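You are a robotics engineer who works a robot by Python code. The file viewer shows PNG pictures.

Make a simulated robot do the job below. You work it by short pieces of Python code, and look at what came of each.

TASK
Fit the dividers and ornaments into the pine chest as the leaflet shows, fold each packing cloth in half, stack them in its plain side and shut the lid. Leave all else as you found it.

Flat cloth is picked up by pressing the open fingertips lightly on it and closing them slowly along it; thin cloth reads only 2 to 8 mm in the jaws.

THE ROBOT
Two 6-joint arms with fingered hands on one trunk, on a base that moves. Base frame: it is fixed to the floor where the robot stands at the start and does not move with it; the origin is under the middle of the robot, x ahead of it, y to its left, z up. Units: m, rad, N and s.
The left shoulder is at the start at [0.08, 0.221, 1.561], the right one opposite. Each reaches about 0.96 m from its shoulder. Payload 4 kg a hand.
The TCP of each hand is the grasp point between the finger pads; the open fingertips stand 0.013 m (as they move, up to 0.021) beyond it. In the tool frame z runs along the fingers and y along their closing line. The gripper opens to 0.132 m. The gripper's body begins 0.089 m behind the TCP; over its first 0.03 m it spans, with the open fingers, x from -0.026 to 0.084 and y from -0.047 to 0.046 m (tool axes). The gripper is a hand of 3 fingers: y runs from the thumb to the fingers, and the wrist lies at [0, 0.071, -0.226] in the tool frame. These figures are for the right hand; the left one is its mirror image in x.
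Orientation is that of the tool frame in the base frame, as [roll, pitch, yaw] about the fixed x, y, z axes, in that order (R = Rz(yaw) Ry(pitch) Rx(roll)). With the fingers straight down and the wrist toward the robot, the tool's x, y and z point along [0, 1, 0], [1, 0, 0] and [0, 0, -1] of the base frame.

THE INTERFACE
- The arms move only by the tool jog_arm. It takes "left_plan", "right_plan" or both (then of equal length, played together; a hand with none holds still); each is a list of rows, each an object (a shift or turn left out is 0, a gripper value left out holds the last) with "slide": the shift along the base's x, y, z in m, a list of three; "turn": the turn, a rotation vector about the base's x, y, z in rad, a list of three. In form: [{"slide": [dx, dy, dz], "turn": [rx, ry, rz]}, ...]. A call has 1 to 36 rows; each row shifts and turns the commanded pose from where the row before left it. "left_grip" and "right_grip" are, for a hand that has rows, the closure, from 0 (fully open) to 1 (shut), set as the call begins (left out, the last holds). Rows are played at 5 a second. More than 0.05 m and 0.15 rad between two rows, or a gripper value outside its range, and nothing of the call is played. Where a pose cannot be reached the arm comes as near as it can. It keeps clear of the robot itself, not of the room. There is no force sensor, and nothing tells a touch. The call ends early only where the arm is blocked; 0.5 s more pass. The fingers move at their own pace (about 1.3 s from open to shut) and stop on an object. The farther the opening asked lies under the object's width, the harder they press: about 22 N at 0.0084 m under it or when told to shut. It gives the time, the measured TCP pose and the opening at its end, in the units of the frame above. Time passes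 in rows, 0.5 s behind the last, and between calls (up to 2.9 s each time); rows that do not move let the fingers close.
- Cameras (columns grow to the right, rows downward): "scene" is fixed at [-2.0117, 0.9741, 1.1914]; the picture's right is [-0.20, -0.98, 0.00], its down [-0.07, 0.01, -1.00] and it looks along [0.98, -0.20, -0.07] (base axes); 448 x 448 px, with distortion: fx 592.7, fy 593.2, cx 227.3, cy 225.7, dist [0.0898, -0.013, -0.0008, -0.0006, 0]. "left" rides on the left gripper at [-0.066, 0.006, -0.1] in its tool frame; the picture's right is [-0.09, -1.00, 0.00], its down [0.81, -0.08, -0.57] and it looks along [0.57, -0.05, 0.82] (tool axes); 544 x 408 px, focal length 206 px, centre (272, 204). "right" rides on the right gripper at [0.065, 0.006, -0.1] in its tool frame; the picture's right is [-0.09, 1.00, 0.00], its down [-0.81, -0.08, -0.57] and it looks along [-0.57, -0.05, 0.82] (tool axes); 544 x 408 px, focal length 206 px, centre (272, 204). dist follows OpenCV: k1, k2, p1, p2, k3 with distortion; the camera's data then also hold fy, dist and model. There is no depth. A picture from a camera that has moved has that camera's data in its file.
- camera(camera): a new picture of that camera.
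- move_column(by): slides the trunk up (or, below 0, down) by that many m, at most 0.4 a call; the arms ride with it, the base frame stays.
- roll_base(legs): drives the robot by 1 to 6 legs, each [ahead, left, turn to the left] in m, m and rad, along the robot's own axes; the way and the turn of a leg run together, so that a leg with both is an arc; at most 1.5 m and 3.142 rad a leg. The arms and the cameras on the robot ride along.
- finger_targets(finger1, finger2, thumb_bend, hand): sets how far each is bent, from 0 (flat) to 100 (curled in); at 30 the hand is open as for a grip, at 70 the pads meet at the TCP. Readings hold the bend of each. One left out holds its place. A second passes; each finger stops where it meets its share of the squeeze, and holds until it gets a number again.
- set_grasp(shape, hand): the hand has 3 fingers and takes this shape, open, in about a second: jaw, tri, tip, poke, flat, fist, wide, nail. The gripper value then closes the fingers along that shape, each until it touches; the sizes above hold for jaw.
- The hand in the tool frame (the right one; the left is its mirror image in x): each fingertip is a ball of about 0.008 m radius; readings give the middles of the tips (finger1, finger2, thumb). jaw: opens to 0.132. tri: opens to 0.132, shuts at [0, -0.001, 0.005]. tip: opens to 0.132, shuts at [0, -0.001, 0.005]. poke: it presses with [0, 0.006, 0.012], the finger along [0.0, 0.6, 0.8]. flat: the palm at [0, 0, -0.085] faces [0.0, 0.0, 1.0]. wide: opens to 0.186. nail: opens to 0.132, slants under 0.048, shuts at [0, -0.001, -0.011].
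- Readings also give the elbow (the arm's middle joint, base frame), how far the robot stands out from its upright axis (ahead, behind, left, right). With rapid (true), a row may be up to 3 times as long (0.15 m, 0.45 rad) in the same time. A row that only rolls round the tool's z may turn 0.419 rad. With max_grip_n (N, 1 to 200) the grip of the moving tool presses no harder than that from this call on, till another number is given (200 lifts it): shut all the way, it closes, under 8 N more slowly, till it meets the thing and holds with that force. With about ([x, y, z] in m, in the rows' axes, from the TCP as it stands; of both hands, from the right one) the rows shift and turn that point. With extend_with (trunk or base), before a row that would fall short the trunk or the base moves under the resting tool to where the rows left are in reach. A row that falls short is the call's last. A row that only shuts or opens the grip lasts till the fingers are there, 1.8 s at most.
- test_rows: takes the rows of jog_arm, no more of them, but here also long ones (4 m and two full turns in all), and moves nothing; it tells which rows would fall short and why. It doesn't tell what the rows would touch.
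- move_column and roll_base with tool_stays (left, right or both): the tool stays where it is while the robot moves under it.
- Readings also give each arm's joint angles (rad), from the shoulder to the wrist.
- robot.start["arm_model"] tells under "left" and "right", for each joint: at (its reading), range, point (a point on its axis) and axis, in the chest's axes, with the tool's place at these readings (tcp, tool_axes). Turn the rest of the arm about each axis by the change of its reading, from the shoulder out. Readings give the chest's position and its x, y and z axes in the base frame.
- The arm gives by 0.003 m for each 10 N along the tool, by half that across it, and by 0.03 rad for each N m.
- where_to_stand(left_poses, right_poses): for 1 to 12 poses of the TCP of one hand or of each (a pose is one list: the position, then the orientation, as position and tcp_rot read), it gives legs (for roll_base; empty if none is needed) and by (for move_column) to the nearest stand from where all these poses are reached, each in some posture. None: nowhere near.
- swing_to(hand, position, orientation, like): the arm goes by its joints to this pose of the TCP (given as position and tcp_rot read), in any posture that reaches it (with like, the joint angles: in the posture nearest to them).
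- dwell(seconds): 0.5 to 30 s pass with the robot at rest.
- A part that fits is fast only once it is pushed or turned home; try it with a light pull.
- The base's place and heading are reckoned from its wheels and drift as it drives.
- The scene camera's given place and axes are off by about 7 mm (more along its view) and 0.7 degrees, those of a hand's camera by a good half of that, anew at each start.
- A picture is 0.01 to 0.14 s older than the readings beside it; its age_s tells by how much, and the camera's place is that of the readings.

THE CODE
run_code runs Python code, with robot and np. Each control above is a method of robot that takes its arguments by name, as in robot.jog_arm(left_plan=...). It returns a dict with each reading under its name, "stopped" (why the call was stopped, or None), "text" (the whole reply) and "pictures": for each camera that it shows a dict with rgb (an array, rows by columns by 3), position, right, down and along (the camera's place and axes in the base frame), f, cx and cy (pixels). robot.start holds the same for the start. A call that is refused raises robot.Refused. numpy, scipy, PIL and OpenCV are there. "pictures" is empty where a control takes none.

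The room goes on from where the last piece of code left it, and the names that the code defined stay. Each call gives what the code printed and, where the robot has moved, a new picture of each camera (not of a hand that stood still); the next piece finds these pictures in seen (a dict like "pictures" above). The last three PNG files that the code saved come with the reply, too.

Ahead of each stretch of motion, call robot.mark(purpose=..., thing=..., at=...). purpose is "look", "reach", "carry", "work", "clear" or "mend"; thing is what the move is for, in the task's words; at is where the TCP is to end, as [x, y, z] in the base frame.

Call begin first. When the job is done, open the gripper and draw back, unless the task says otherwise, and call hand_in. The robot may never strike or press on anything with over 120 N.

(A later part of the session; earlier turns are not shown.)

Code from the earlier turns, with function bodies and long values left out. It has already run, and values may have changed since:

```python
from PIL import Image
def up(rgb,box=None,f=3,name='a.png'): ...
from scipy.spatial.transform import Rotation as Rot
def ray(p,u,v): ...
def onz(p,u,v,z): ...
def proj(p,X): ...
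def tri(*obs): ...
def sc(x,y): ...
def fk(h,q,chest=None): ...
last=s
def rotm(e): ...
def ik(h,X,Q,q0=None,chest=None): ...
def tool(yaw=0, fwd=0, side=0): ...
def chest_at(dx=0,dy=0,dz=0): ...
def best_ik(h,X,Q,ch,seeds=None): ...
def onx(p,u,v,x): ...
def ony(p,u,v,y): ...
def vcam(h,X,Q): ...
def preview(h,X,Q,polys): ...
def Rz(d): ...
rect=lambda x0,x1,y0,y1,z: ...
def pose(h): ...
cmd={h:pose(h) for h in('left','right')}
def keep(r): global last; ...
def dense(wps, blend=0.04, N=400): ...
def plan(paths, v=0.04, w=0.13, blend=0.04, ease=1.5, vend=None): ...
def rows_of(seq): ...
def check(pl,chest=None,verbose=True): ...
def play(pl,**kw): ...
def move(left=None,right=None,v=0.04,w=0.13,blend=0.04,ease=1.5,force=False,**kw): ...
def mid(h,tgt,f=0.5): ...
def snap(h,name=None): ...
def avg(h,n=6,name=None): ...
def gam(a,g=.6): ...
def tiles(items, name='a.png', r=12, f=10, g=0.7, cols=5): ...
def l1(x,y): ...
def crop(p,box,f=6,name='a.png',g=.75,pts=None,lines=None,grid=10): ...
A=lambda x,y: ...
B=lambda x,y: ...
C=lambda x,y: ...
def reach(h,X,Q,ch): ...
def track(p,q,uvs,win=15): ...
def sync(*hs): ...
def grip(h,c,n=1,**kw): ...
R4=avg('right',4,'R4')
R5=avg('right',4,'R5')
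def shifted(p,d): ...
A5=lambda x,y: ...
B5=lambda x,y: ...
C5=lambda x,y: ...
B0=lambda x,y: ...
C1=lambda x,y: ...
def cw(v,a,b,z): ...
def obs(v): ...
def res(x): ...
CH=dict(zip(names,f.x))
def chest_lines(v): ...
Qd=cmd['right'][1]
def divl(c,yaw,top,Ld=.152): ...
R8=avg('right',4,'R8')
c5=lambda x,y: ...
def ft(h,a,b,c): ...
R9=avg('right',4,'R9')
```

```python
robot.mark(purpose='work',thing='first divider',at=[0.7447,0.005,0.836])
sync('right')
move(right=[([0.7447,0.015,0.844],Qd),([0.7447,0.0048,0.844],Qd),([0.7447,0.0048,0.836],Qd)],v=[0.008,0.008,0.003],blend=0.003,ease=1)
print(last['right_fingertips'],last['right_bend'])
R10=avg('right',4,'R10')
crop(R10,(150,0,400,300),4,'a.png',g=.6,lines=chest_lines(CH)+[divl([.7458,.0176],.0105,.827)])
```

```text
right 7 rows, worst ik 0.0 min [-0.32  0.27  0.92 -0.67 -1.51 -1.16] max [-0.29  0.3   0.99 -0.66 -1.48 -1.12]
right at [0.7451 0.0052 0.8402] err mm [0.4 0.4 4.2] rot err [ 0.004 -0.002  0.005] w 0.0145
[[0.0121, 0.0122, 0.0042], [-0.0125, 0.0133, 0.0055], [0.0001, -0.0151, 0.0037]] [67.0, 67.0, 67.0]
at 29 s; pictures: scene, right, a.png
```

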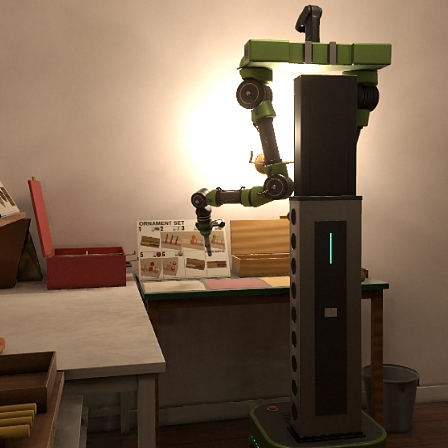

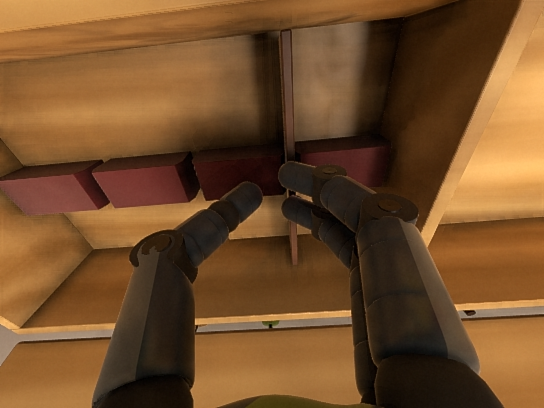

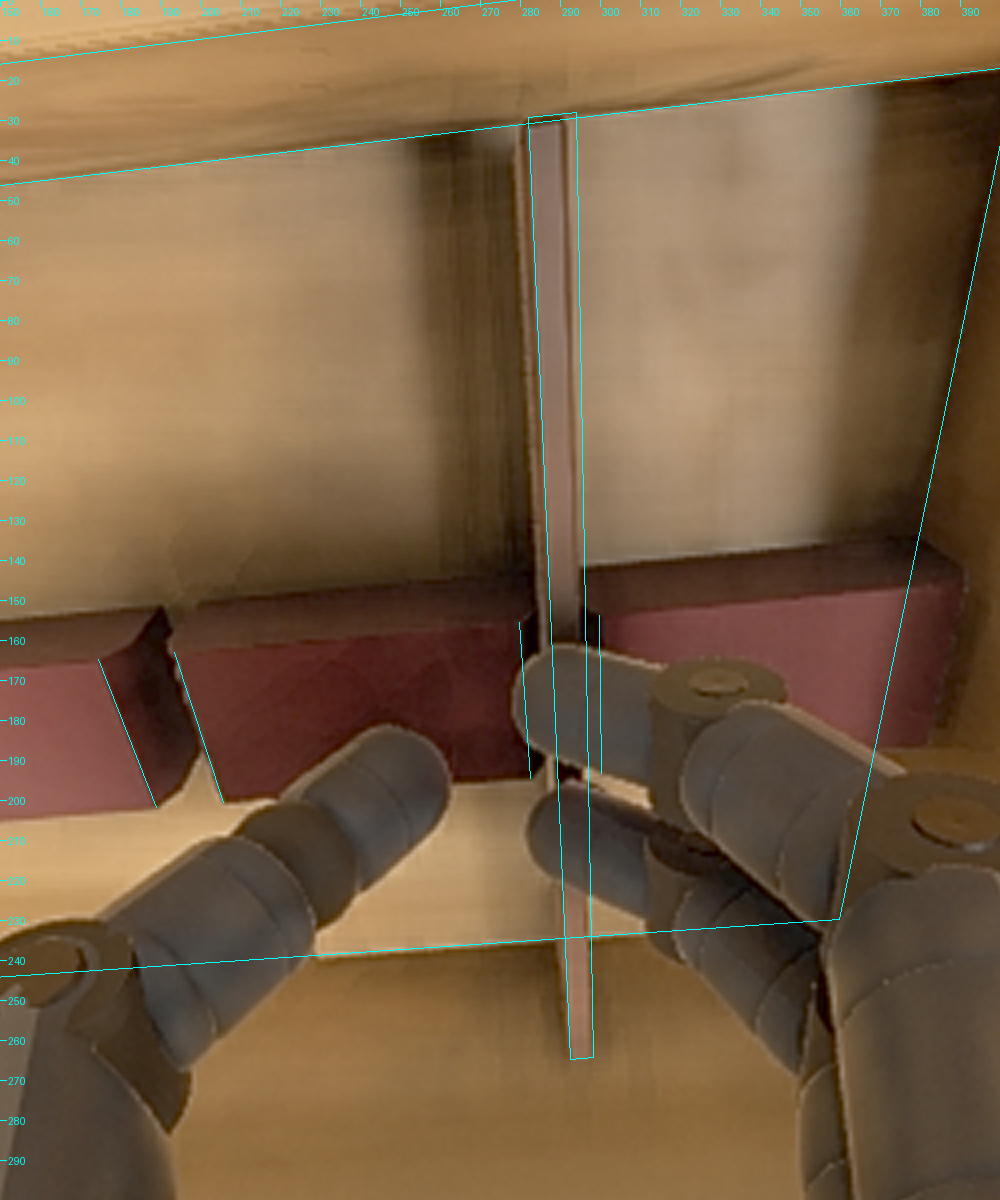

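```python
Qg=tool(90-2.1)
robot.mark(purpose='reach',thing='second divider',at=[0.5464,-0.133,0.824])
move(right=[([0.7447,0.003,0.905],Qd),([0.5464,-0.133,0.895],Qg),([0.5464,-0.133,0.845],Qg)],v=[0.03,0.04,0.025],blend=0.03,right_grip=0.86)
print(last['right_fingertips'],last['right_bend'])
R11=avg('right',3,'R11')
crop(R11,(150,0,400,300),4,'a.png',g=.6,lines=[divl([.5464,-.133],np.radians(-2.1),.8253),divl([.5453,-.1685],np.radians(-2.1),.8253)])
```

```text
right 12 rows, worst ik 0.0 min [-0.29 -0.35  0.94 -0.71 -1.67 -1.48] max [ 0.04  0.28  1.79 -0.67 -1.37 -1.14]
right at [ 0.5466 -0.1335  0.8456] err mm [ 0.2 -0.5  0.6] rot err [ 0.    -0.004  0.003] w 0.0175
[[0.0124, 0.0166, 0.0053], [-0.0125, 0.0165, 0.0053], [0.0, -0.0182, 0.0051]] [65.0, 65.0, 65.0]
at 32 s; pictures: scene, right, a.png
```

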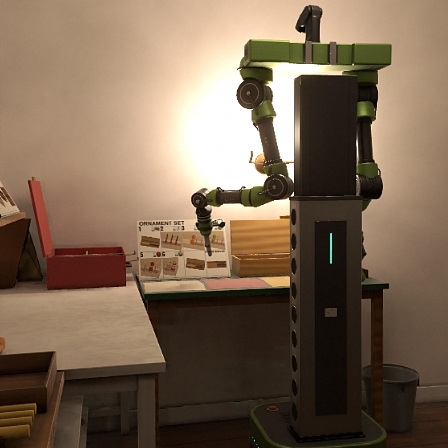

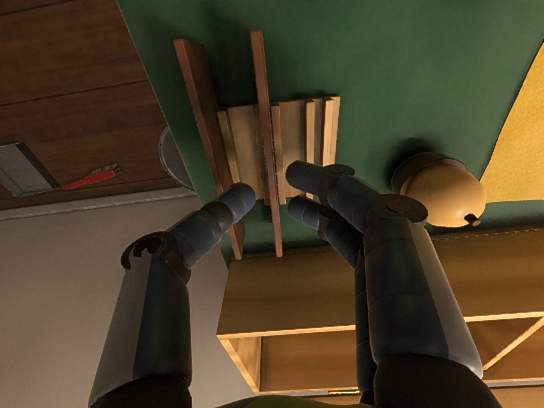

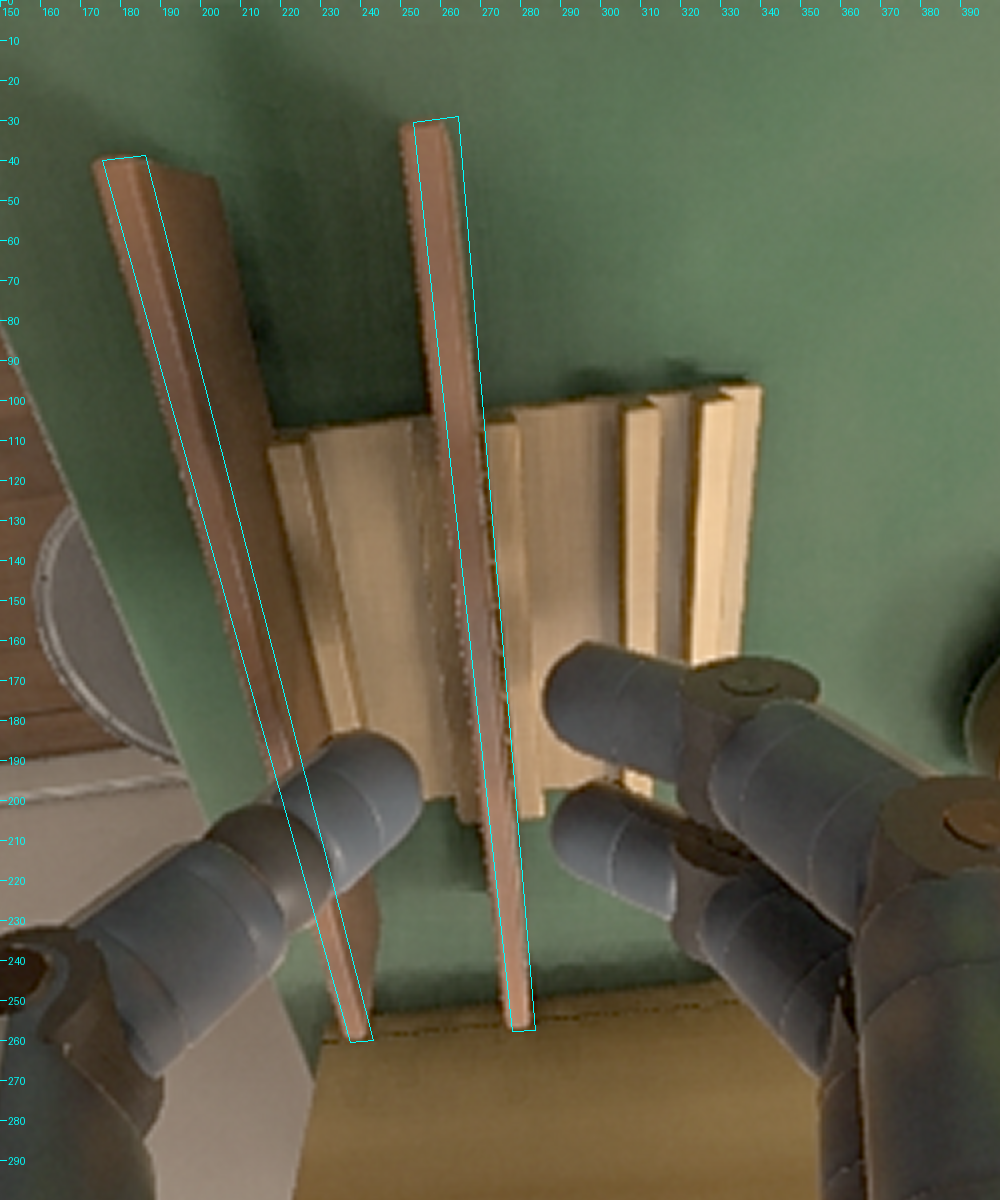

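```python
sync('right')
move(right=[([0.5464,-0.1338,0.8235],Qg)],v=0.015,ease=1)
grip('right',1.0)
assert 0.0005<last['right_grip_width']<0.005
sync('right'); X0=cmd['right'][0]; Qd=tool(90.7)
robot.mark(purpose='carry',thing='second divider',at=[0.7455,-0.052,0.839])
move(right=[(X0+[0,0,0.035],cmd['right'][1]),([0.565,-0.125,0.925],tool(89)),([0.735,-0.054,0.92],Qd),([0.7455,-0.052,0.908],Qd)],v=[0.015,0.03,0.035,.012],blend=[0.015,0.03,.008])
R12=avg('right',3,'R12'); X,Q=pose('right')
def held(X,Q,c=(-0.0003,0,-0.0012)):
    return [X+Q@(np.array(c)+[a*.076,b*.0025,0]) for a,b in((-1,-1),(1,-1),(1,1),(-1,1),(-1,-1))]
crop(R12,(150,0,400,300),4,'a.png',g=.7,lines=chest_lines(CH)+[held(X,Q)])
```

```text
right 3 rows, worst ik 0.0 min [ 0.04 -0.33  1.56 -0.72 -1.37 -1.41] max [ 0.04 -0.31  1.65 -0.71 -1.33 -1.37]
right at [ 0.546  -0.1338  0.8235] err mm [-0.4  0.   0. ] rot err [ 0.    -0.002 -0.005] w 0.0175
right width 0.0027 [[0.0122, 0.008, 0.0036], [-0.0121, 0.0081, 0.005], [0.0003, -0.0075, 0.0035]] [70.0, 70.0, 69.0] [0.5456, -0.1336, 0.8233]
right 13 rows, worst ik 0.0 min [-0.17 -0.34  1.32 -0.72 -1.65 -1.53] max [ 0.04  0.17  1.84 -0.69 -1.33 -1.36]
right at [ 0.7463 -0.0516  0.9077] err mm [ 0.8  0.4 -0.3] rot err [ 0.002  0.005 -0.004] w 0.0027
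at 38 s; pictures: scene, right, a.png
```

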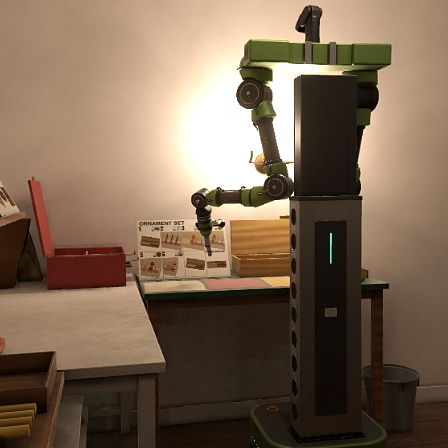

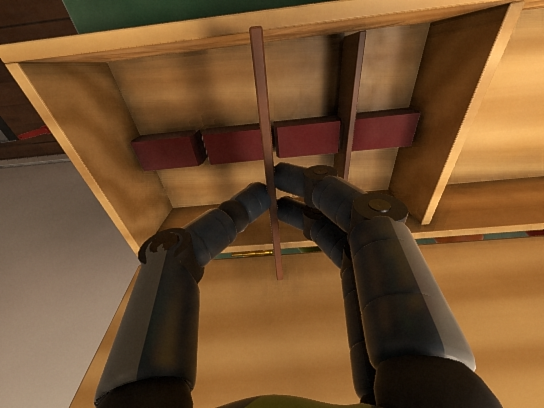

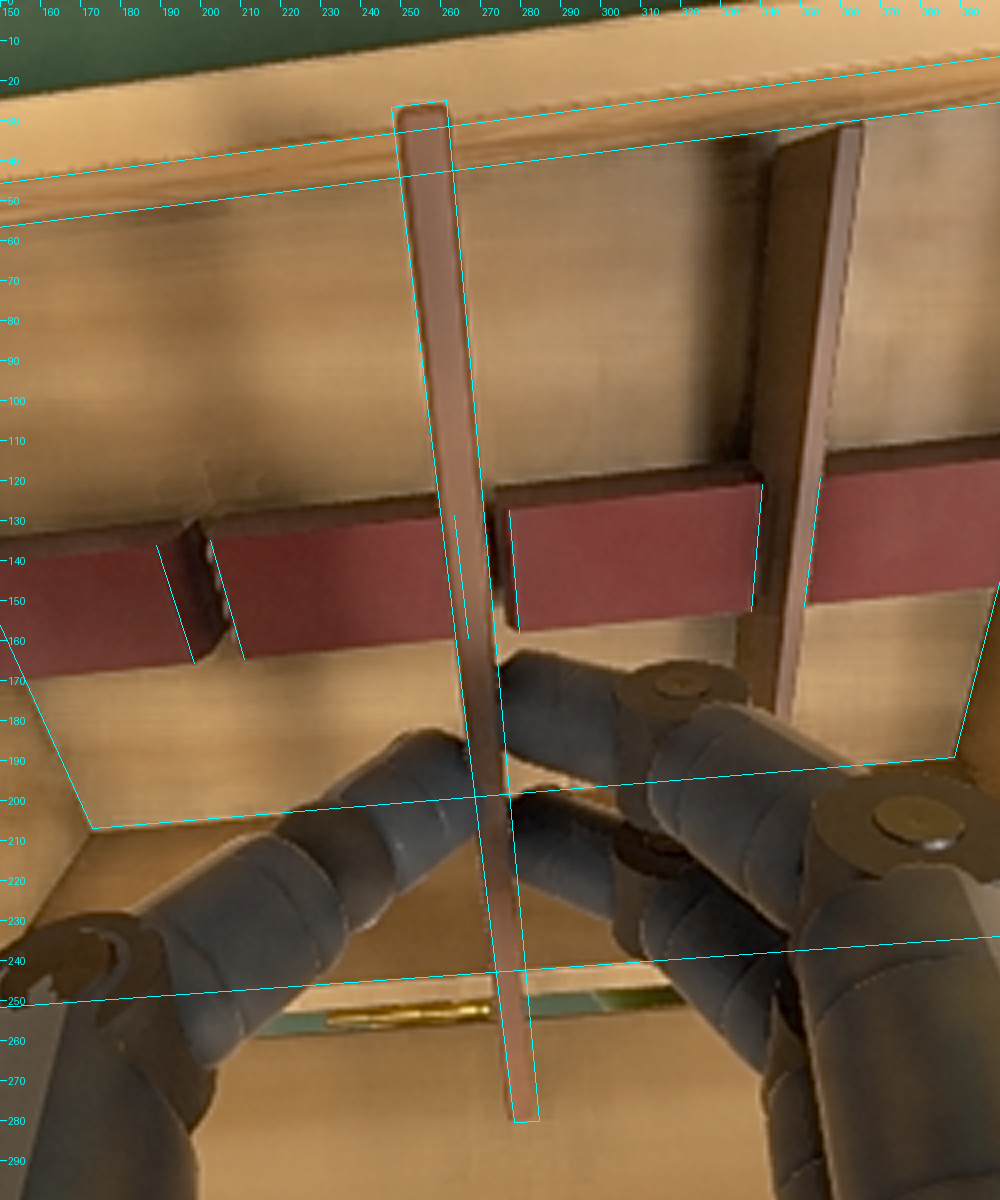

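```python
sync('right')
move(right=[([0.745,-0.0523,0.903],Qd),([0.745,-0.0523,0.852],Qd),([0.745,-0.0523,0.8375],Qd)],v=[0.008,0.018,0.007],blend=[.002,0],ease=1)
print(last['right_fingertips'])
R13=avg('right',2,'R13')
t1=crop(R13,(200,0,340,300),3,None,g=.7,lines=chest_lines(CH))
robot.mark(purpose='clear',thing='second divider',at=[0.745,-0.0523,0.8375])
grip('right',1-0.011/0.1318,n=2)
R14=avg('right',3,'R14')
t2=crop(R14,(200,0,340,300),3,None,g=.7,lines=[divl([.7452,-.0521],.0105,.827)])
Image.fromarray(np.hstack([t1,t2])).save('a.png')
```

```text
right 7 rows, worst ik 0.0 min [-0.17  0.17  1.02 -0.7  -1.61 -1.4 ] max [-0.17  0.23  1.32 -0.69 -1.43 -1.25]
right at [ 0.7447 -0.0495  0.8442] err mm [-0.3  2.8  6.7] rot err [ 0.002 -0.004  0.007] w 0.0053
[[0.0128, 0.011, 0.0052], [-0.0119, 0.0113, 0.0063], [0.0003, -0.004, 0.0006]]
right width 0.0112 [[0.0125, 0.0138, 0.005], [-0.0119, 0.014, 0.0062], [-0.0006, -0.0071, 0.0002]] [66.0, 66.0, 68.0] [0.7443, -0.053, 0.8377]
at 41 s; pictures: scene, right, a.png
```

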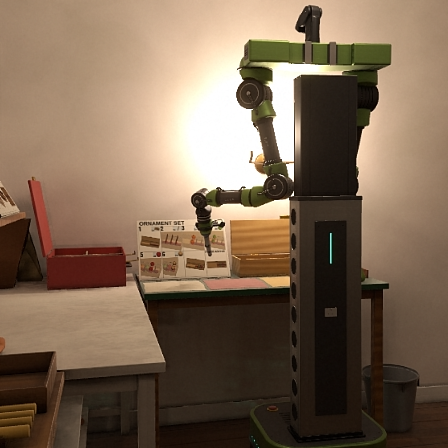

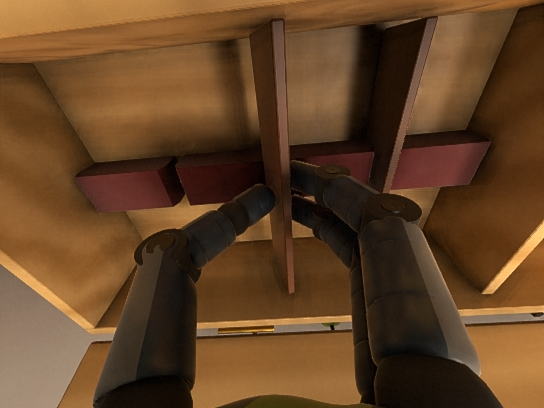

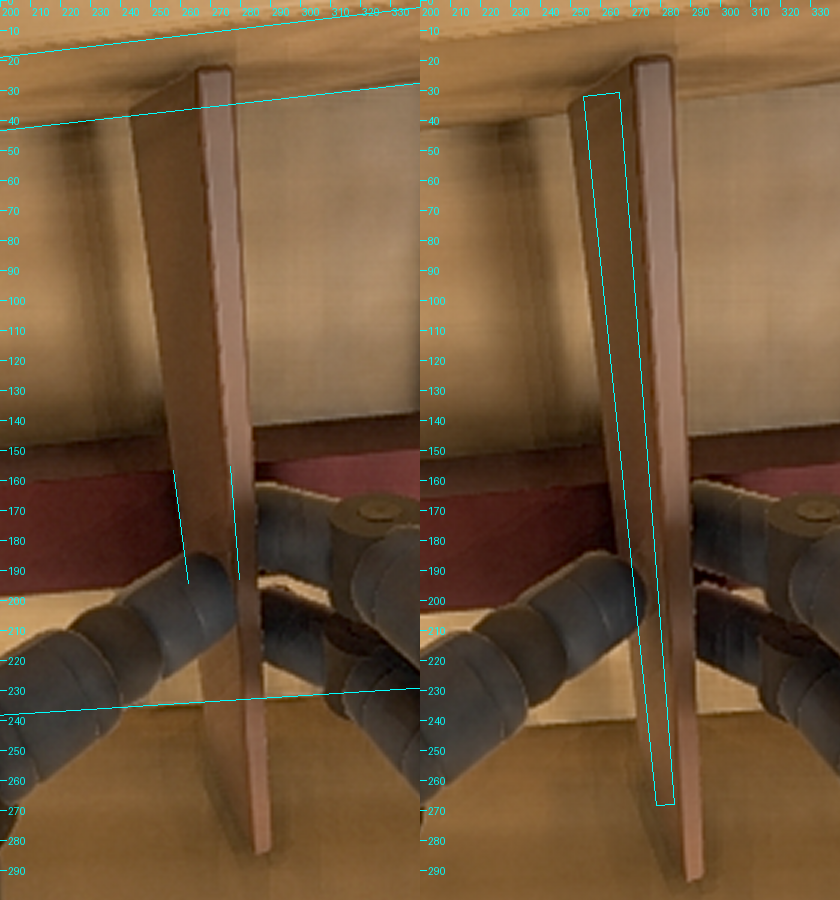

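```python
for P_,nm in((R13,'pressed'),(R14,'loose')):
    pts={'pressed':((271.5,22),(243,39),(287,284),(269,258)),'loose':((277.5,18.5),(250,35),(291,293),(273,262))}[nm]
    print(nm,onx(P_,*pts[0],.6695),onx(P_,*pts[1],.6695),onx(P_,*pts[2],.8215),onx(P_,*pts[3],.8215))
robot.mark(purpose='mend',thing='second divider',at=[0.7443,-0.053,0.8377])
ft('right',68,68,66)
R15=avg('right',3,'R15')
crop(R15,(150,0,400,300),4,'a.png',g=.6,lines=[divl([.7455,-.0521],.0105,.827)])
```

```text
pressed [ 0.6695 -0.0449  0.856 ] [ 0.6695 -0.0602  0.8025] [ 0.8215 -0.0442  0.8488] [ 0.8215 -0.0584  0.8226]
loose [ 0.6695 -0.0466  0.8586] [ 0.6695 -0.0578  0.8205] [ 0.8215 -0.0453  0.8493] [ 0.8215 -0.0586  0.8199]
right width 0.0141 [[0.0114, 0.0102, 0.0047], [-0.0123, 0.0118, 0.0057], [0.0005, -0.0153, 0.0042]] [68.0, 68.0, 66.0] [0.7442, -0.053, 0.8377]
at 42 s; pictures: scene, a.png
```

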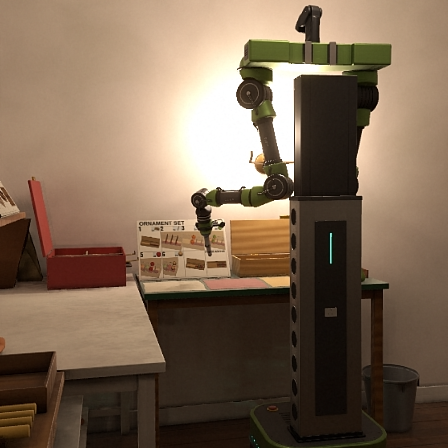

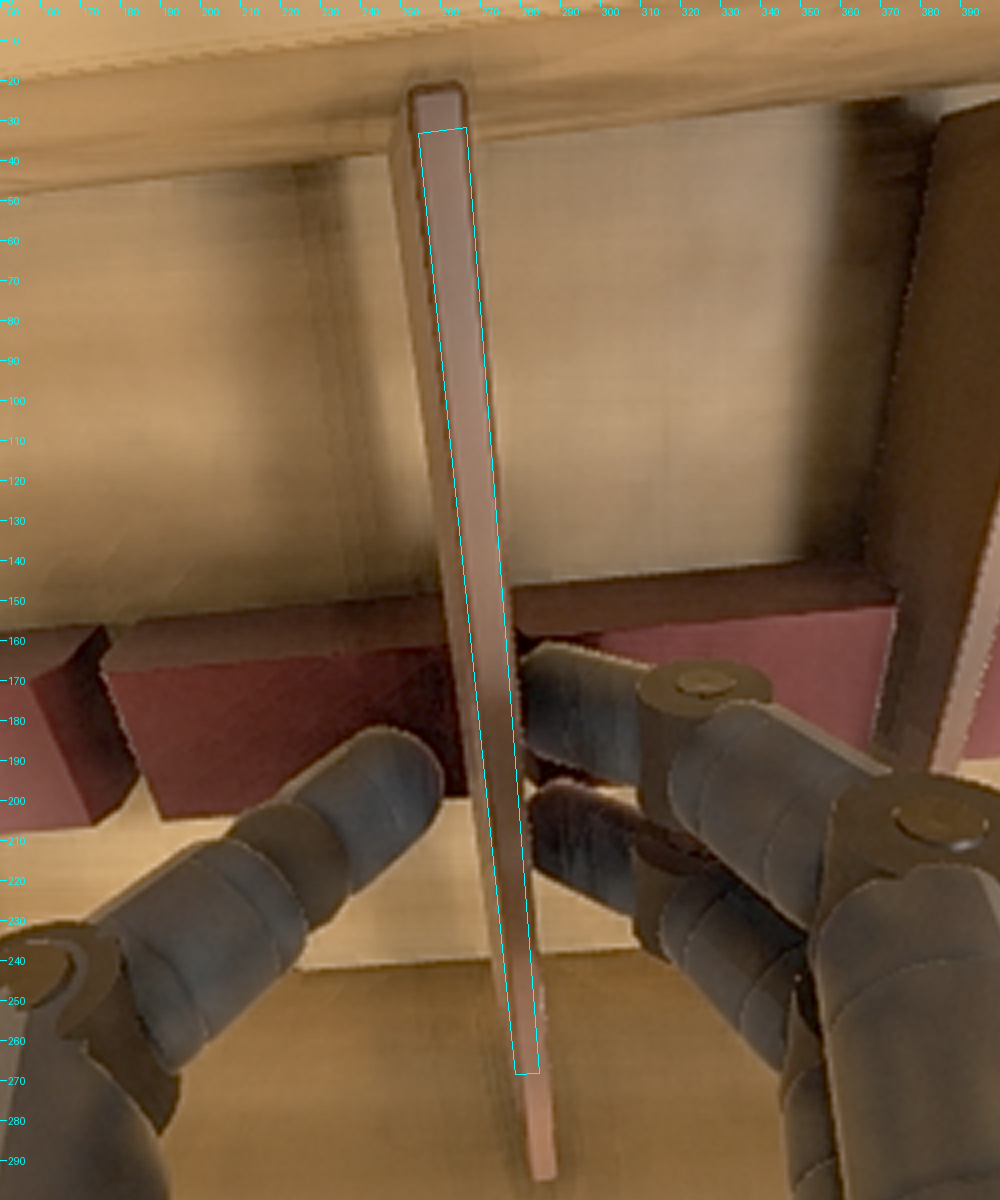

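```python
print(onx(R15,259,20.5,.6695),onx(R15,247,38,.6695),onx(R15,285.5,295,.8215))
grip('right',1.0)
sync('right'); 
move(right=[([0.7447,-0.0507,0.839],Qd)],v=0.003,ease=1)
R16=avg('right',3,'R16'); print(last['right_fingertips'])
crop(R16,(150,0,400,300),4,'a.png',g=.6,lines=[divl([.7455,-.0521],.0105,.85),divl([.7455,-.0521],.0105,.815)])
```

```text
[ 0.6695 -0.0519  0.8591] [ 0.6695 -0.0604  0.8088] [ 0.8215 -0.0495  0.8507]
right width 0.0022 [[0.0119, 0.0075, 0.0046], [-0.0117, 0.0067, 0.0051], [0.0003, -0.0101, 0.0022]] [71.0, 71.0, 68.0] [0.7443, -0.053, 0.8377]
right 2 rows, worst ik 0.0 min [-0.17  0.23  1.03 -0.7  -1.43 -1.26] max [-0.17  0.23  1.03 -0.7  -1.42 -1.25]
right at [ 0.7443 -0.0512  0.8393] err mm [-0.4 -0.5  0.3] rot err [ 0.001  0.    -0.002] w 0.0022
[[0.0119, 0.0075, 0.0046], [-0.0117, 0.0067, 0.0051], [0.0003, -0.0101, 0.0022]]
at 44 s; pictures: scene, right, a.png
```

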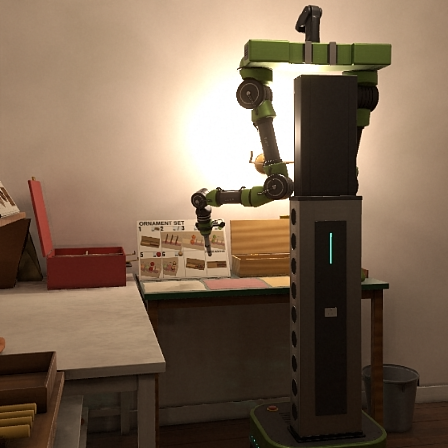

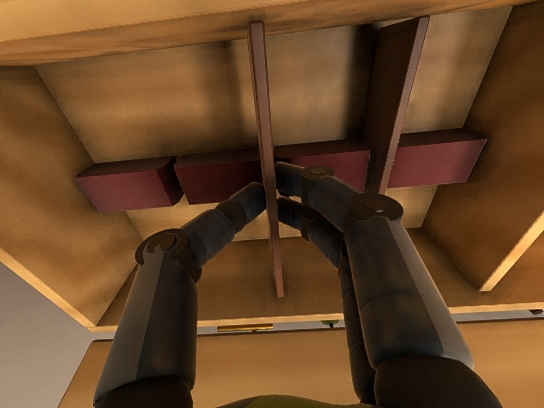

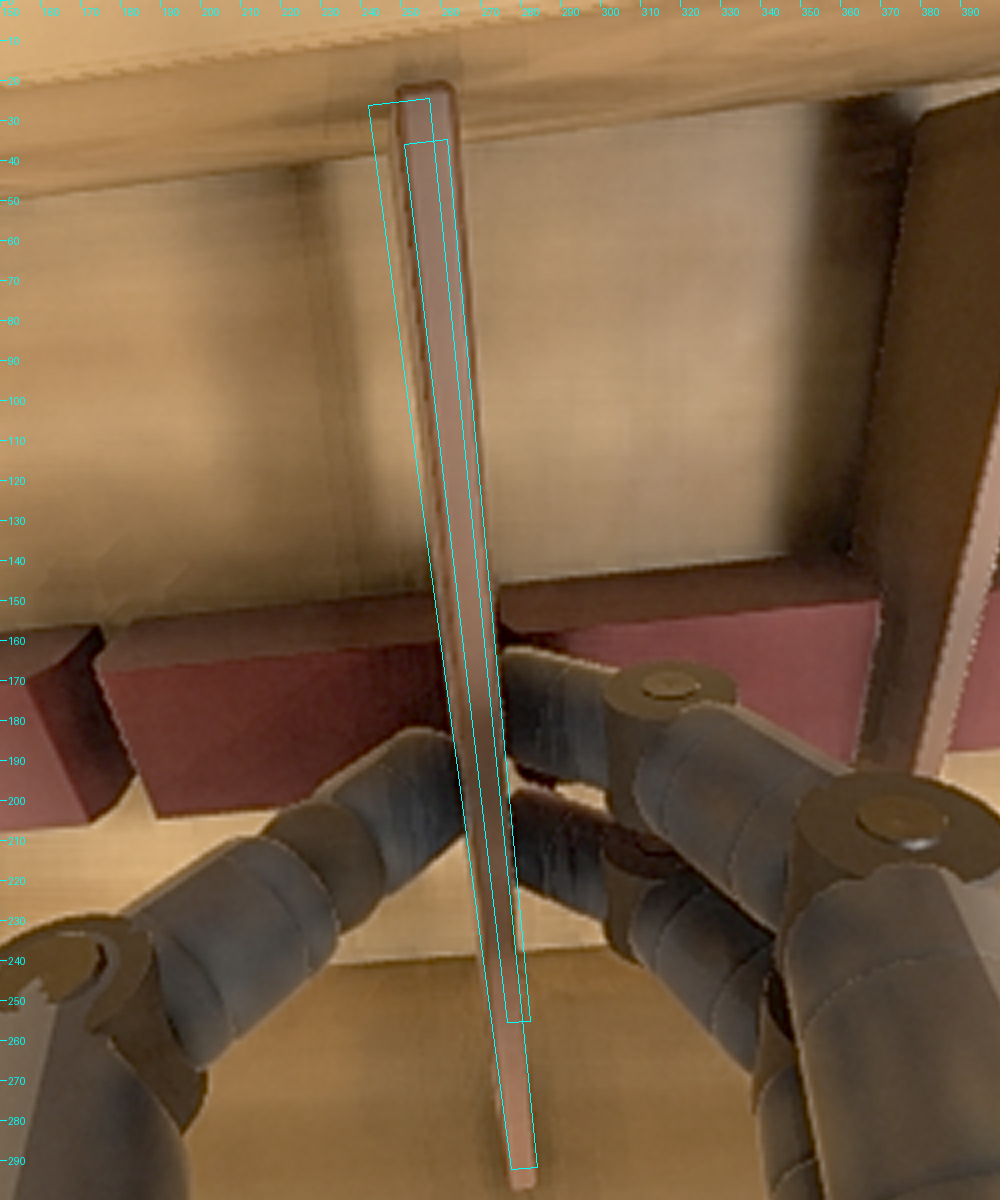

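```python
sync('right'); Qr=Rot.from_euler('x',6.5,degrees=True).as_matrix()@Qd
move(right=[([0.7447,-0.0513,0.839],Qr),([0.7447,-0.0513,0.8285],Qr)],v=0.005,w=0.06,blend=0,ease=1)
R17=avg('right',2,'R17'); print(last['right_fingertips'])
crop(R17,(150,0,400,300),4,'a.png',g=.6,lines=[divl([.7455,-.0521],.0105,.84),divl([.7455,-.0521],.0105,.805)])
```

```text
right 5 rows, worst ik 0.0 min [-0.17  0.21  1.03 -0.69 -1.43 -1.33] max [-0.11  0.23  1.07 -0.59 -1.36 -1.25]
right at [ 0.7455 -0.0507  0.8284] err mm [ 0.8  0.6 -0.1] rot err [-0.005  0.001 -0.004] w 0.0024
[[0.0119, 0.0075, 0.0046], [-0.0117, 0.0067, 0.0051], [0.0003, -0.0101, 0.0022]]
at 46 s; pictures: scene, right, a.png
```

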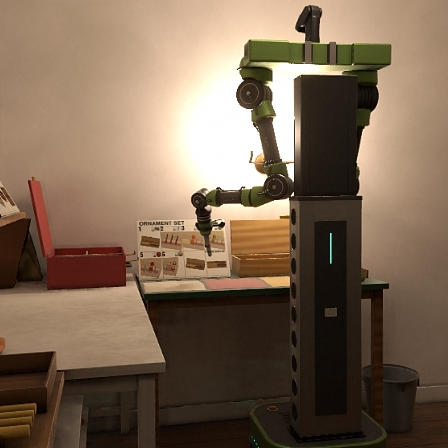

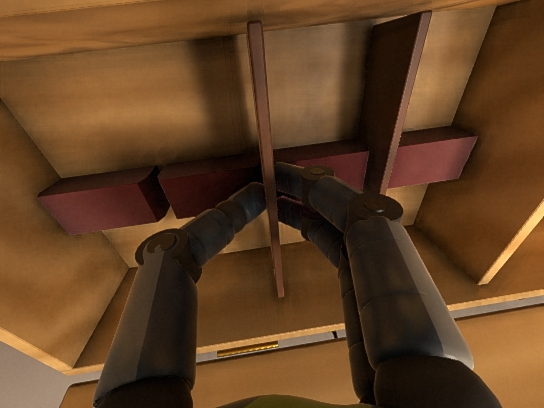

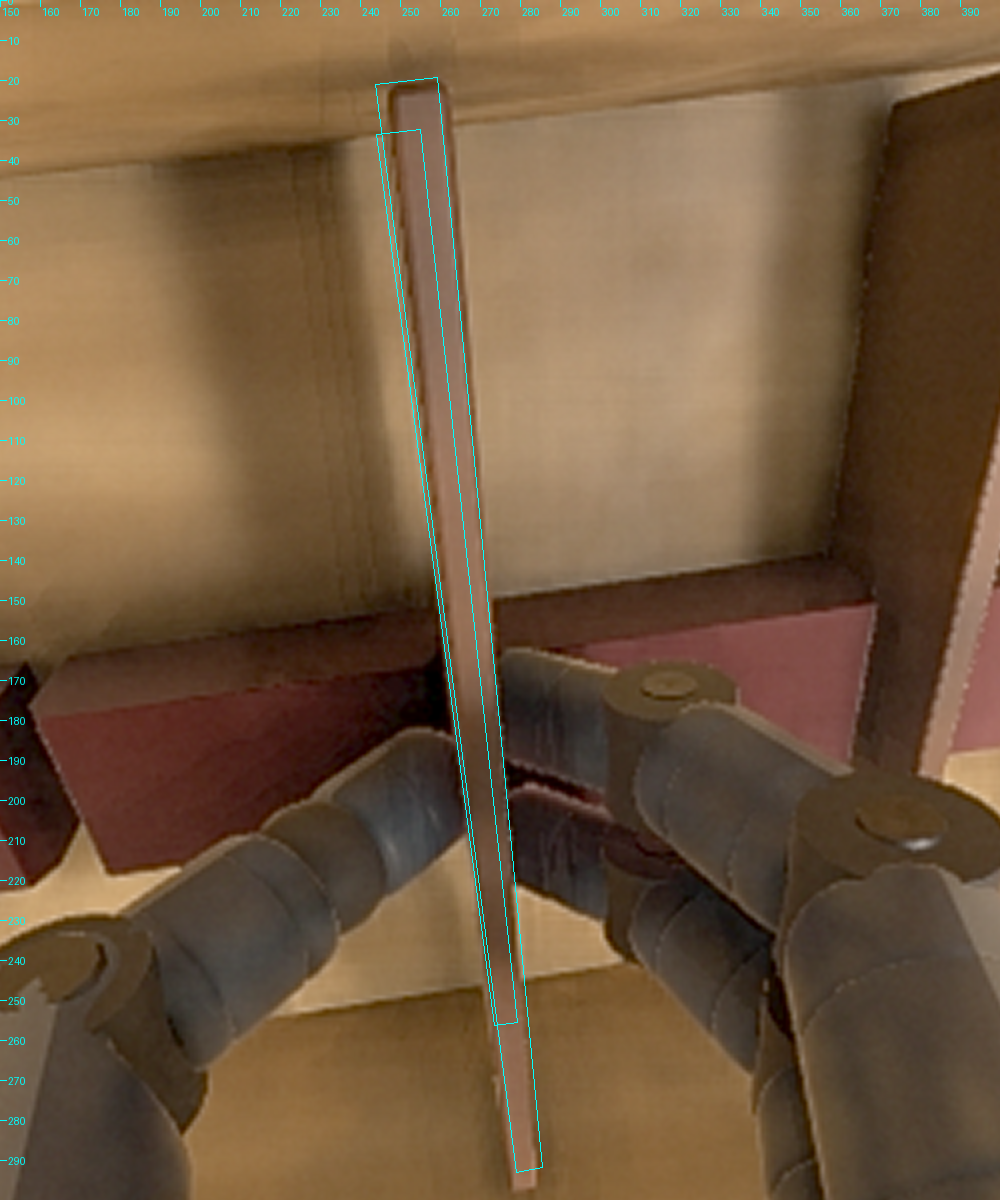

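```python
robot.mark(purpose='clear',thing='second divider',at=[0.7447,-0.0513,0.8285])
grip('right',0.87,n=2)
R18=avg('right',2,'R18')
crop(R18,(150,0,400,300),4,'a.png',g=.6,lines=[divl([.7462,-.0521],.0105,.827),divl([.7455,.0174],.0105,.827)])
```

```text
right width 0.0163 [[0.0125, 0.0163, 0.0049], [-0.0121, 0.0163, 0.0057], [0.0003, -0.0171, 0.0042]] [65.0, 65.0, 65.0] [0.7454, -0.0507, 0.8297]
at 47 s; pictures: scene, right, a.png
```

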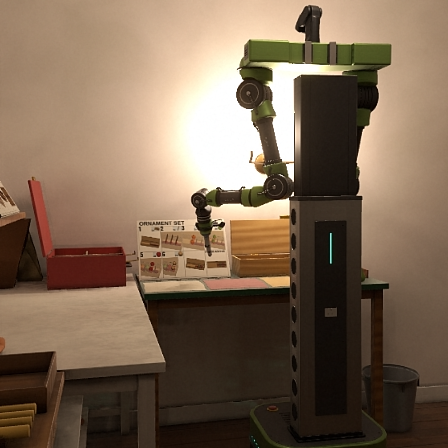

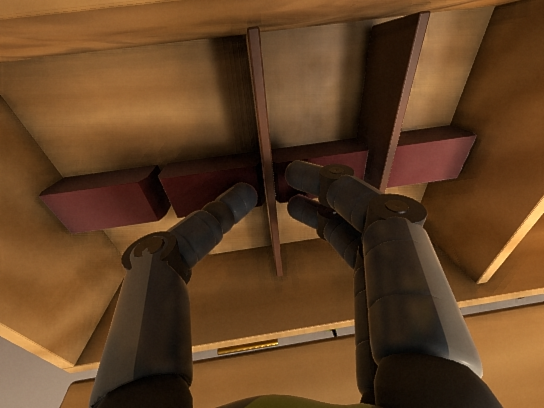

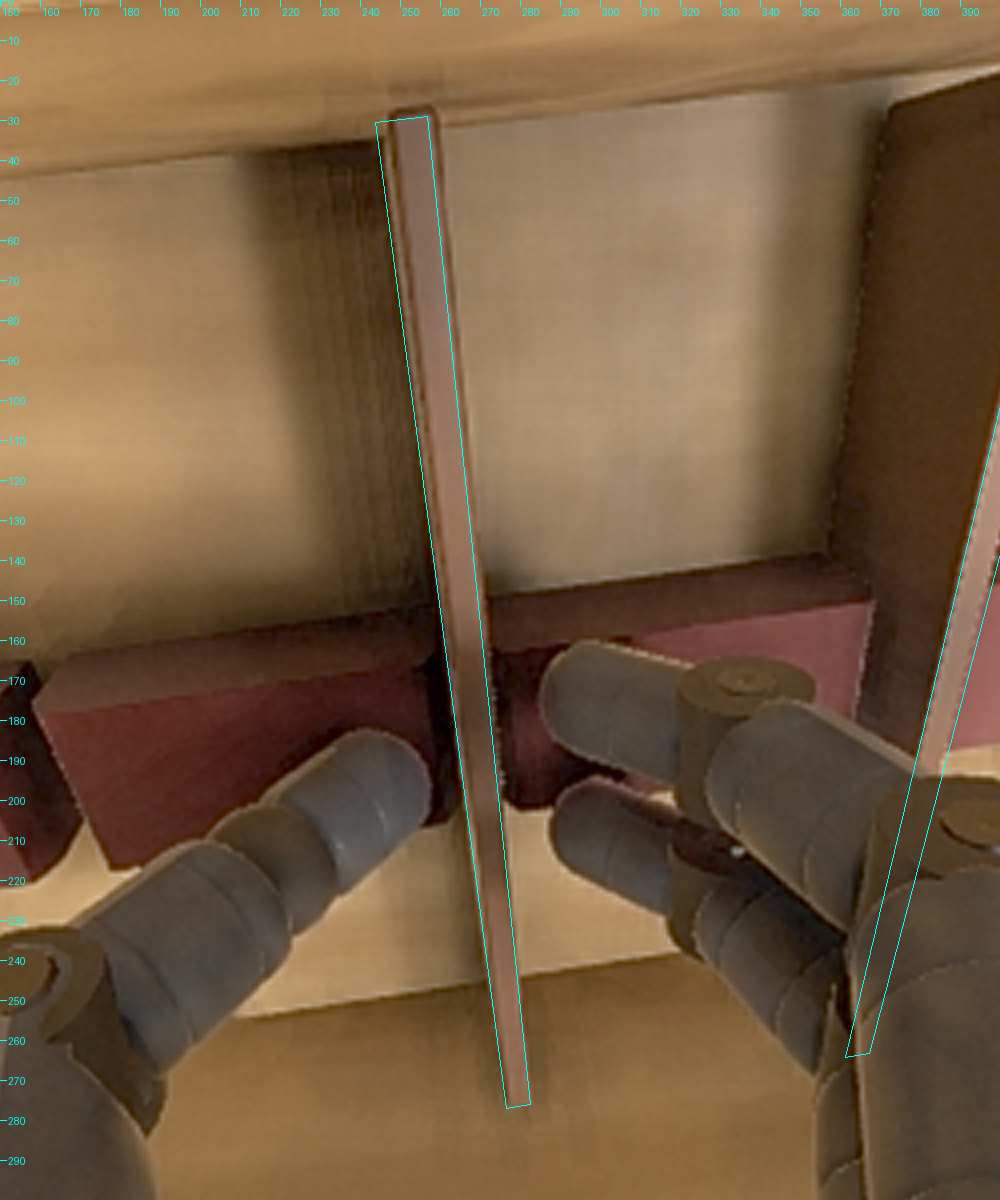

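```python
Rx=lambda d:Rot.from_euler('x',d,degrees=True).as_matrix()
Ry=lambda d:Rot.from_euler('y',d,degrees=True).as_matrix()
sync('right'); Qg=Rz(-2.1)@Rx(4.5)@tool(90); Qd=Rz(0.7)@Rx(4.5)@tool(90)
robot.mark(purpose='reach',thing='third divider',at=[0.5453,-0.1698,0.819])
move(right=[([0.745,-0.052,0.905],Qd),([0.5453,-0.1698,0.895],Qg),([0.5453,-0.1698,0.819],Qg)],v=[0.03,0.04,0.02],blend=0.03)
R19=avg('right',2,'R19')
crop(R19,(150,0,400,320),4,'a.png',g=.6,lines=[divl([.5453,-.1696],np.radians(-2.1),.8253)])
```

```text
right 13 rows, worst ik 0.0 min [-0.12 -0.34  1.02 -0.66 -1.58 -1.68] max [ 0.27  0.23  1.79 -0.6  -1.19 -1.31]
right at [ 0.5451 -0.17    0.8174] err mm [-0.2 -0.2 -1.6] rot err [ 0.    -0.     0.005] w 0.0163
at 51 s; pictures: scene, right, a.png
```

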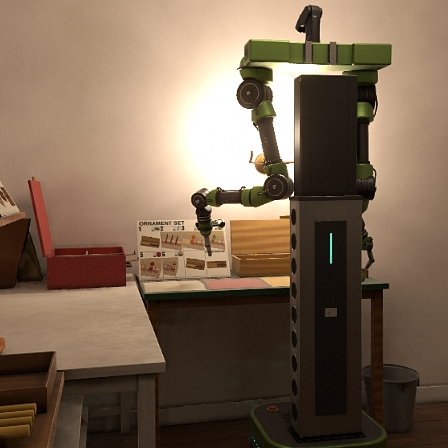

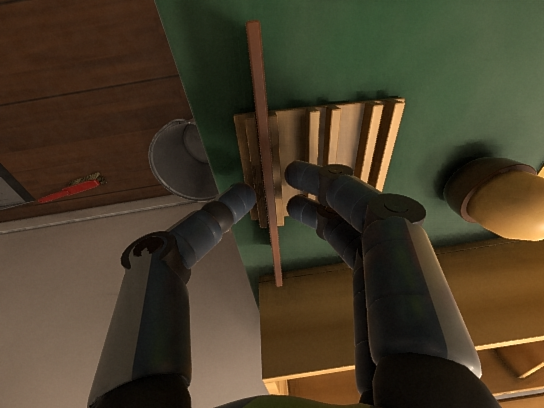

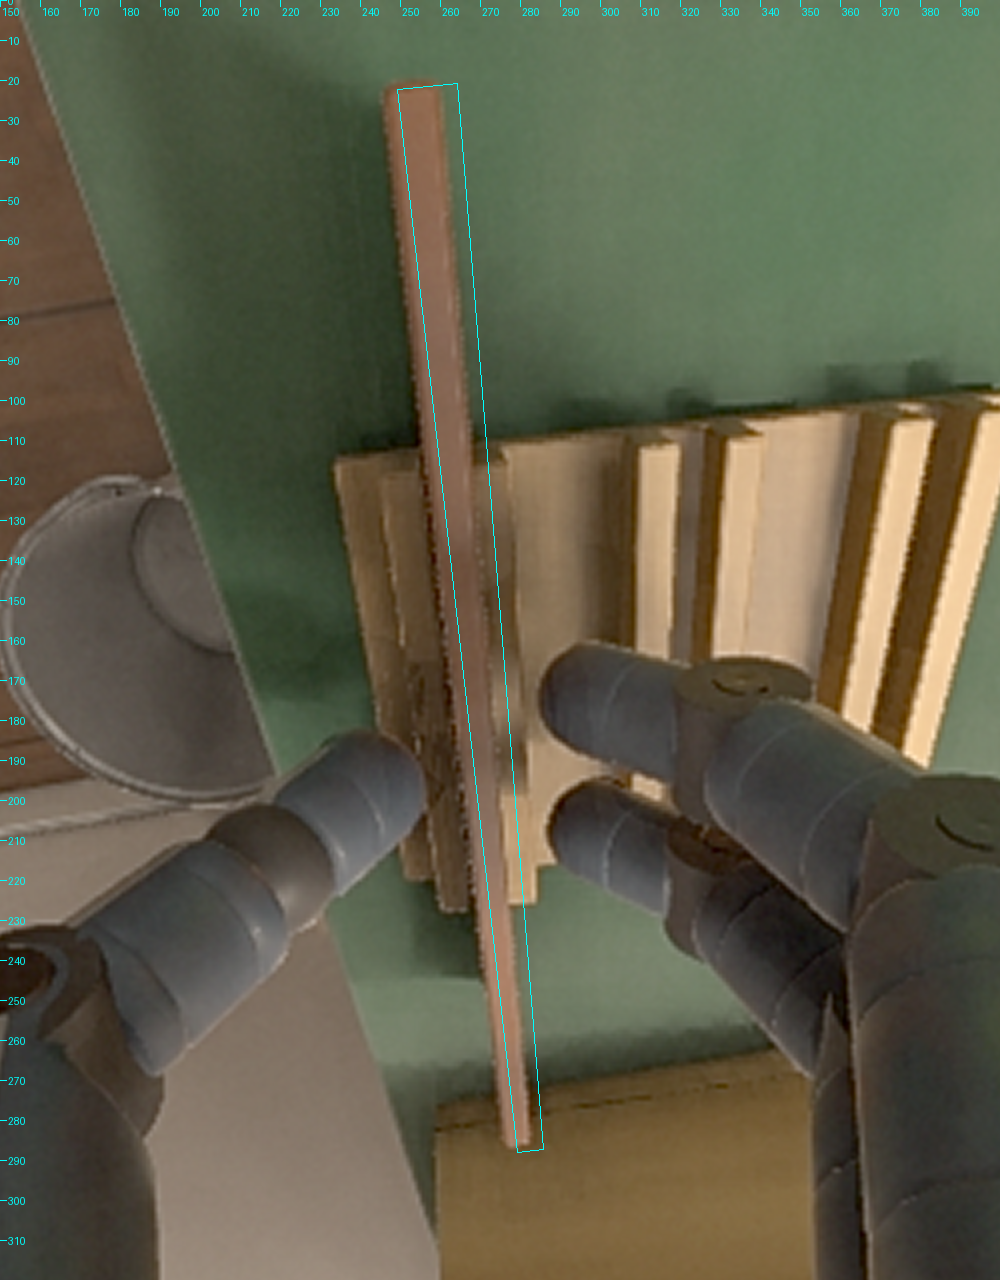

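```python
grip('right',1.0)
assert 0.0005<last['right_grip_width']<0.005
sync('right'); X0=cmd['right'][0]
robot.mark(purpose='carry',thing='third divider',at=[0.7463,-0.122,0.831])
move(right=[(X0+[0,0,0.035],cmd['right'][1]),([0.565,-0.165,0.918],Qg),([0.736,-0.124,0.913],Qd),([0.746,-0.1218,0.901],Qd)],v=[0.015,0.03,0.035,.012],blend=[0.015,0.03,.008])
R20=avg('right',3,'R20'); X,Q=pose('right'); print(last['right_fingertips'])
crop(R20,(150,0,400,320),4,'a.png',g=.7,lines=chest_lines(CH)+[divl([.7463,-.1218],.0105,X[2]+.008)])
```

```text
right width 0.0011 [[0.0113, 0.0085, 0.005], [-0.0127, 0.008, 0.005], [0.0003, -0.0078, 0.003]] [70.0, 70.0, 71.0] [0.5455, -0.17, 0.8172]
right 13 rows, worst ik 0.0 min [ 0.03 -0.32  1.33 -0.66 -1.52 -1.7 ] max [ 0.26  0.15  1.83 -0.61 -1.18 -1.56]
right at [ 0.7463 -0.1212  0.9009] err mm [ 0.3  0.6 -0.1] rot err [ 0.002  0.005 -0.002] w 0.0008
[[0.0113, 0.0085, 0.005], [-0.0127, 0.008, 0.005], [0.0003, -0.0078, 0.003]]
at 56 s; pictures: scene, right, a.png
```

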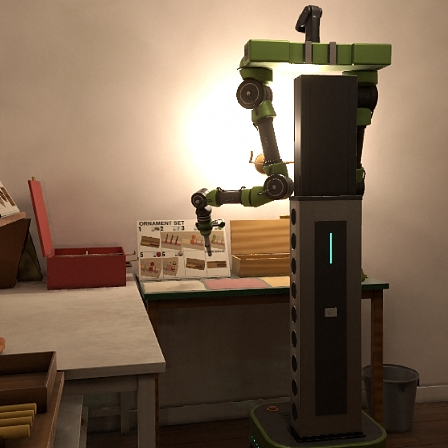

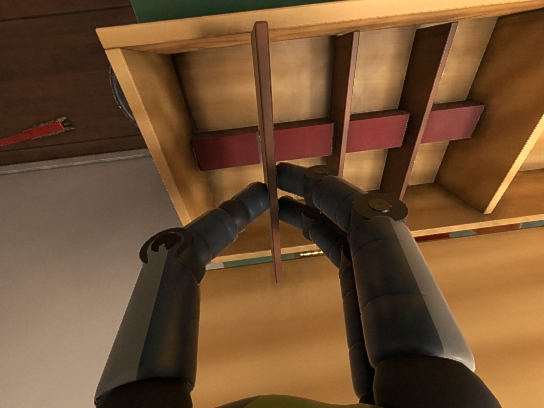

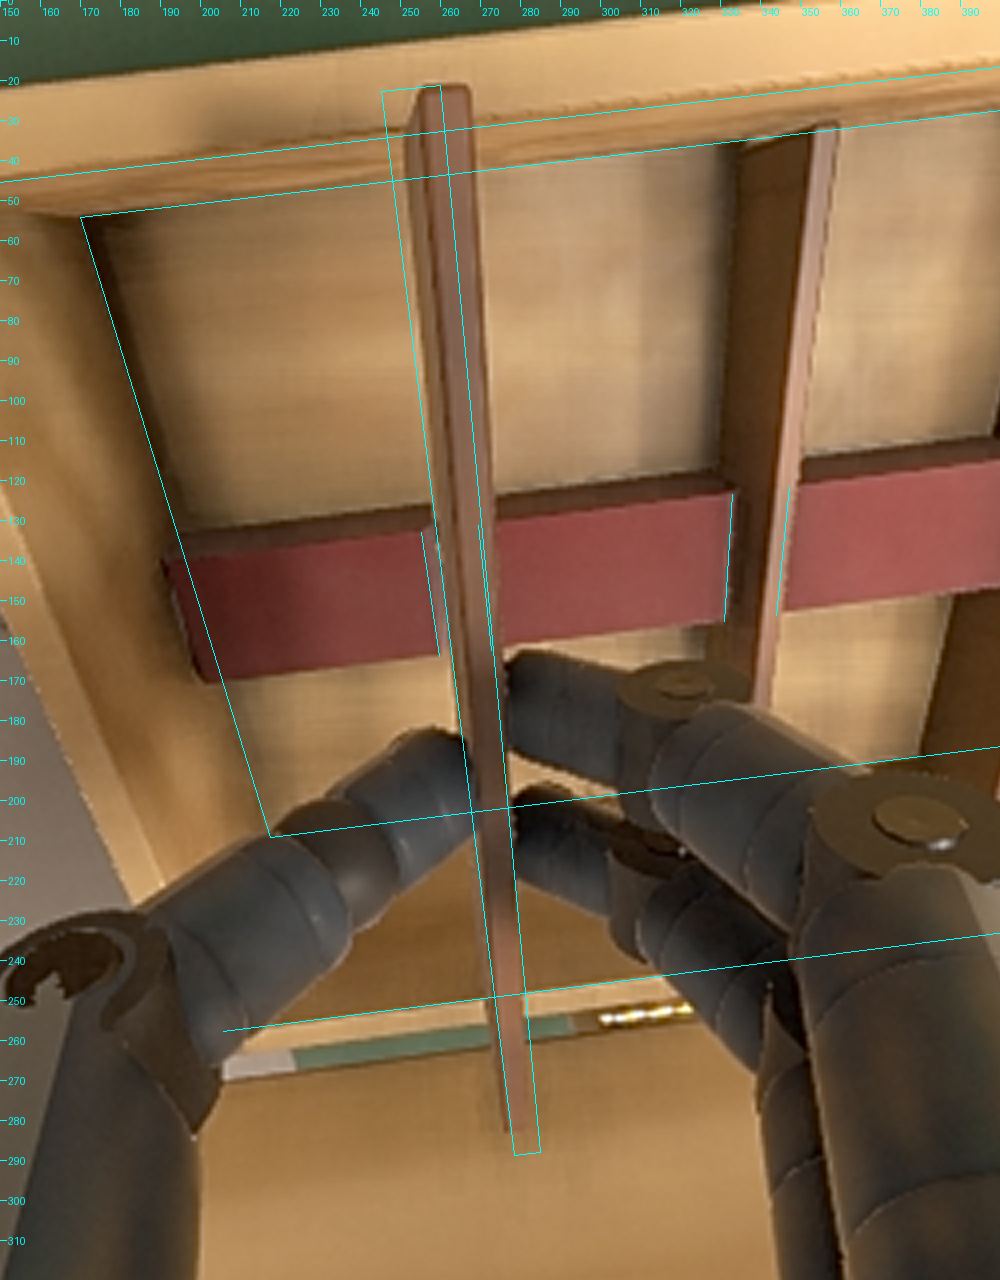

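```python
t1=crop(R20,(240,10,290,60),12,None,g=.6); t2=crop(R20,(255,240,305,290),12,None,g=1.0)
Image.fromarray(np.hstack([t1,t2])).save('a.png')
for z in(.905,.907,.909,.911): print(z,onz(R20,261,20.7,z),onz(R20,279,283,z),onz(R20,250.7,35,z-.035),onz(R20,271,245,z-.035))
print('wall',onz(R20,240,33,.8668),onz(R20,280,28.3,.8668),onz(R20,260,250.5,.8668),onz(R20,300,245.5,.8668))
```

```text
0.905 [ 0.6697 -0.1196  0.905 ] [ 0.8208 -0.1227  0.905 ] [ 0.6702 -0.1235  0.87  ] [ 0.8152 -0.1257  0.87  ]
0.907 [ 0.6699 -0.1197  0.907 ] [ 0.8179 -0.1227  0.907 ] [ 0.6704 -0.1236  0.872 ] [ 0.8132 -0.1257  0.872 ]
0.909 [ 0.6702 -0.1198  0.909 ] [ 0.815  -0.1227  0.909 ] [ 0.6706 -0.1236  0.874 ] [ 0.8111 -0.1257  0.874 ]
0.911 [ 0.6704 -0.1199  0.911 ] [ 0.8121 -0.1228  0.911 ] [ 0.6707 -0.1236  0.876 ] [ 0.8091 -0.1257  0.876 ]
wall [ 0.6688 -0.1287  0.8668] [ 0.6684 -0.1086  0.8668] [ 0.8239 -0.1364  0.8668] [ 0.8235 -0.0992  0.8668]
at 56 s; pictures: a.png
```

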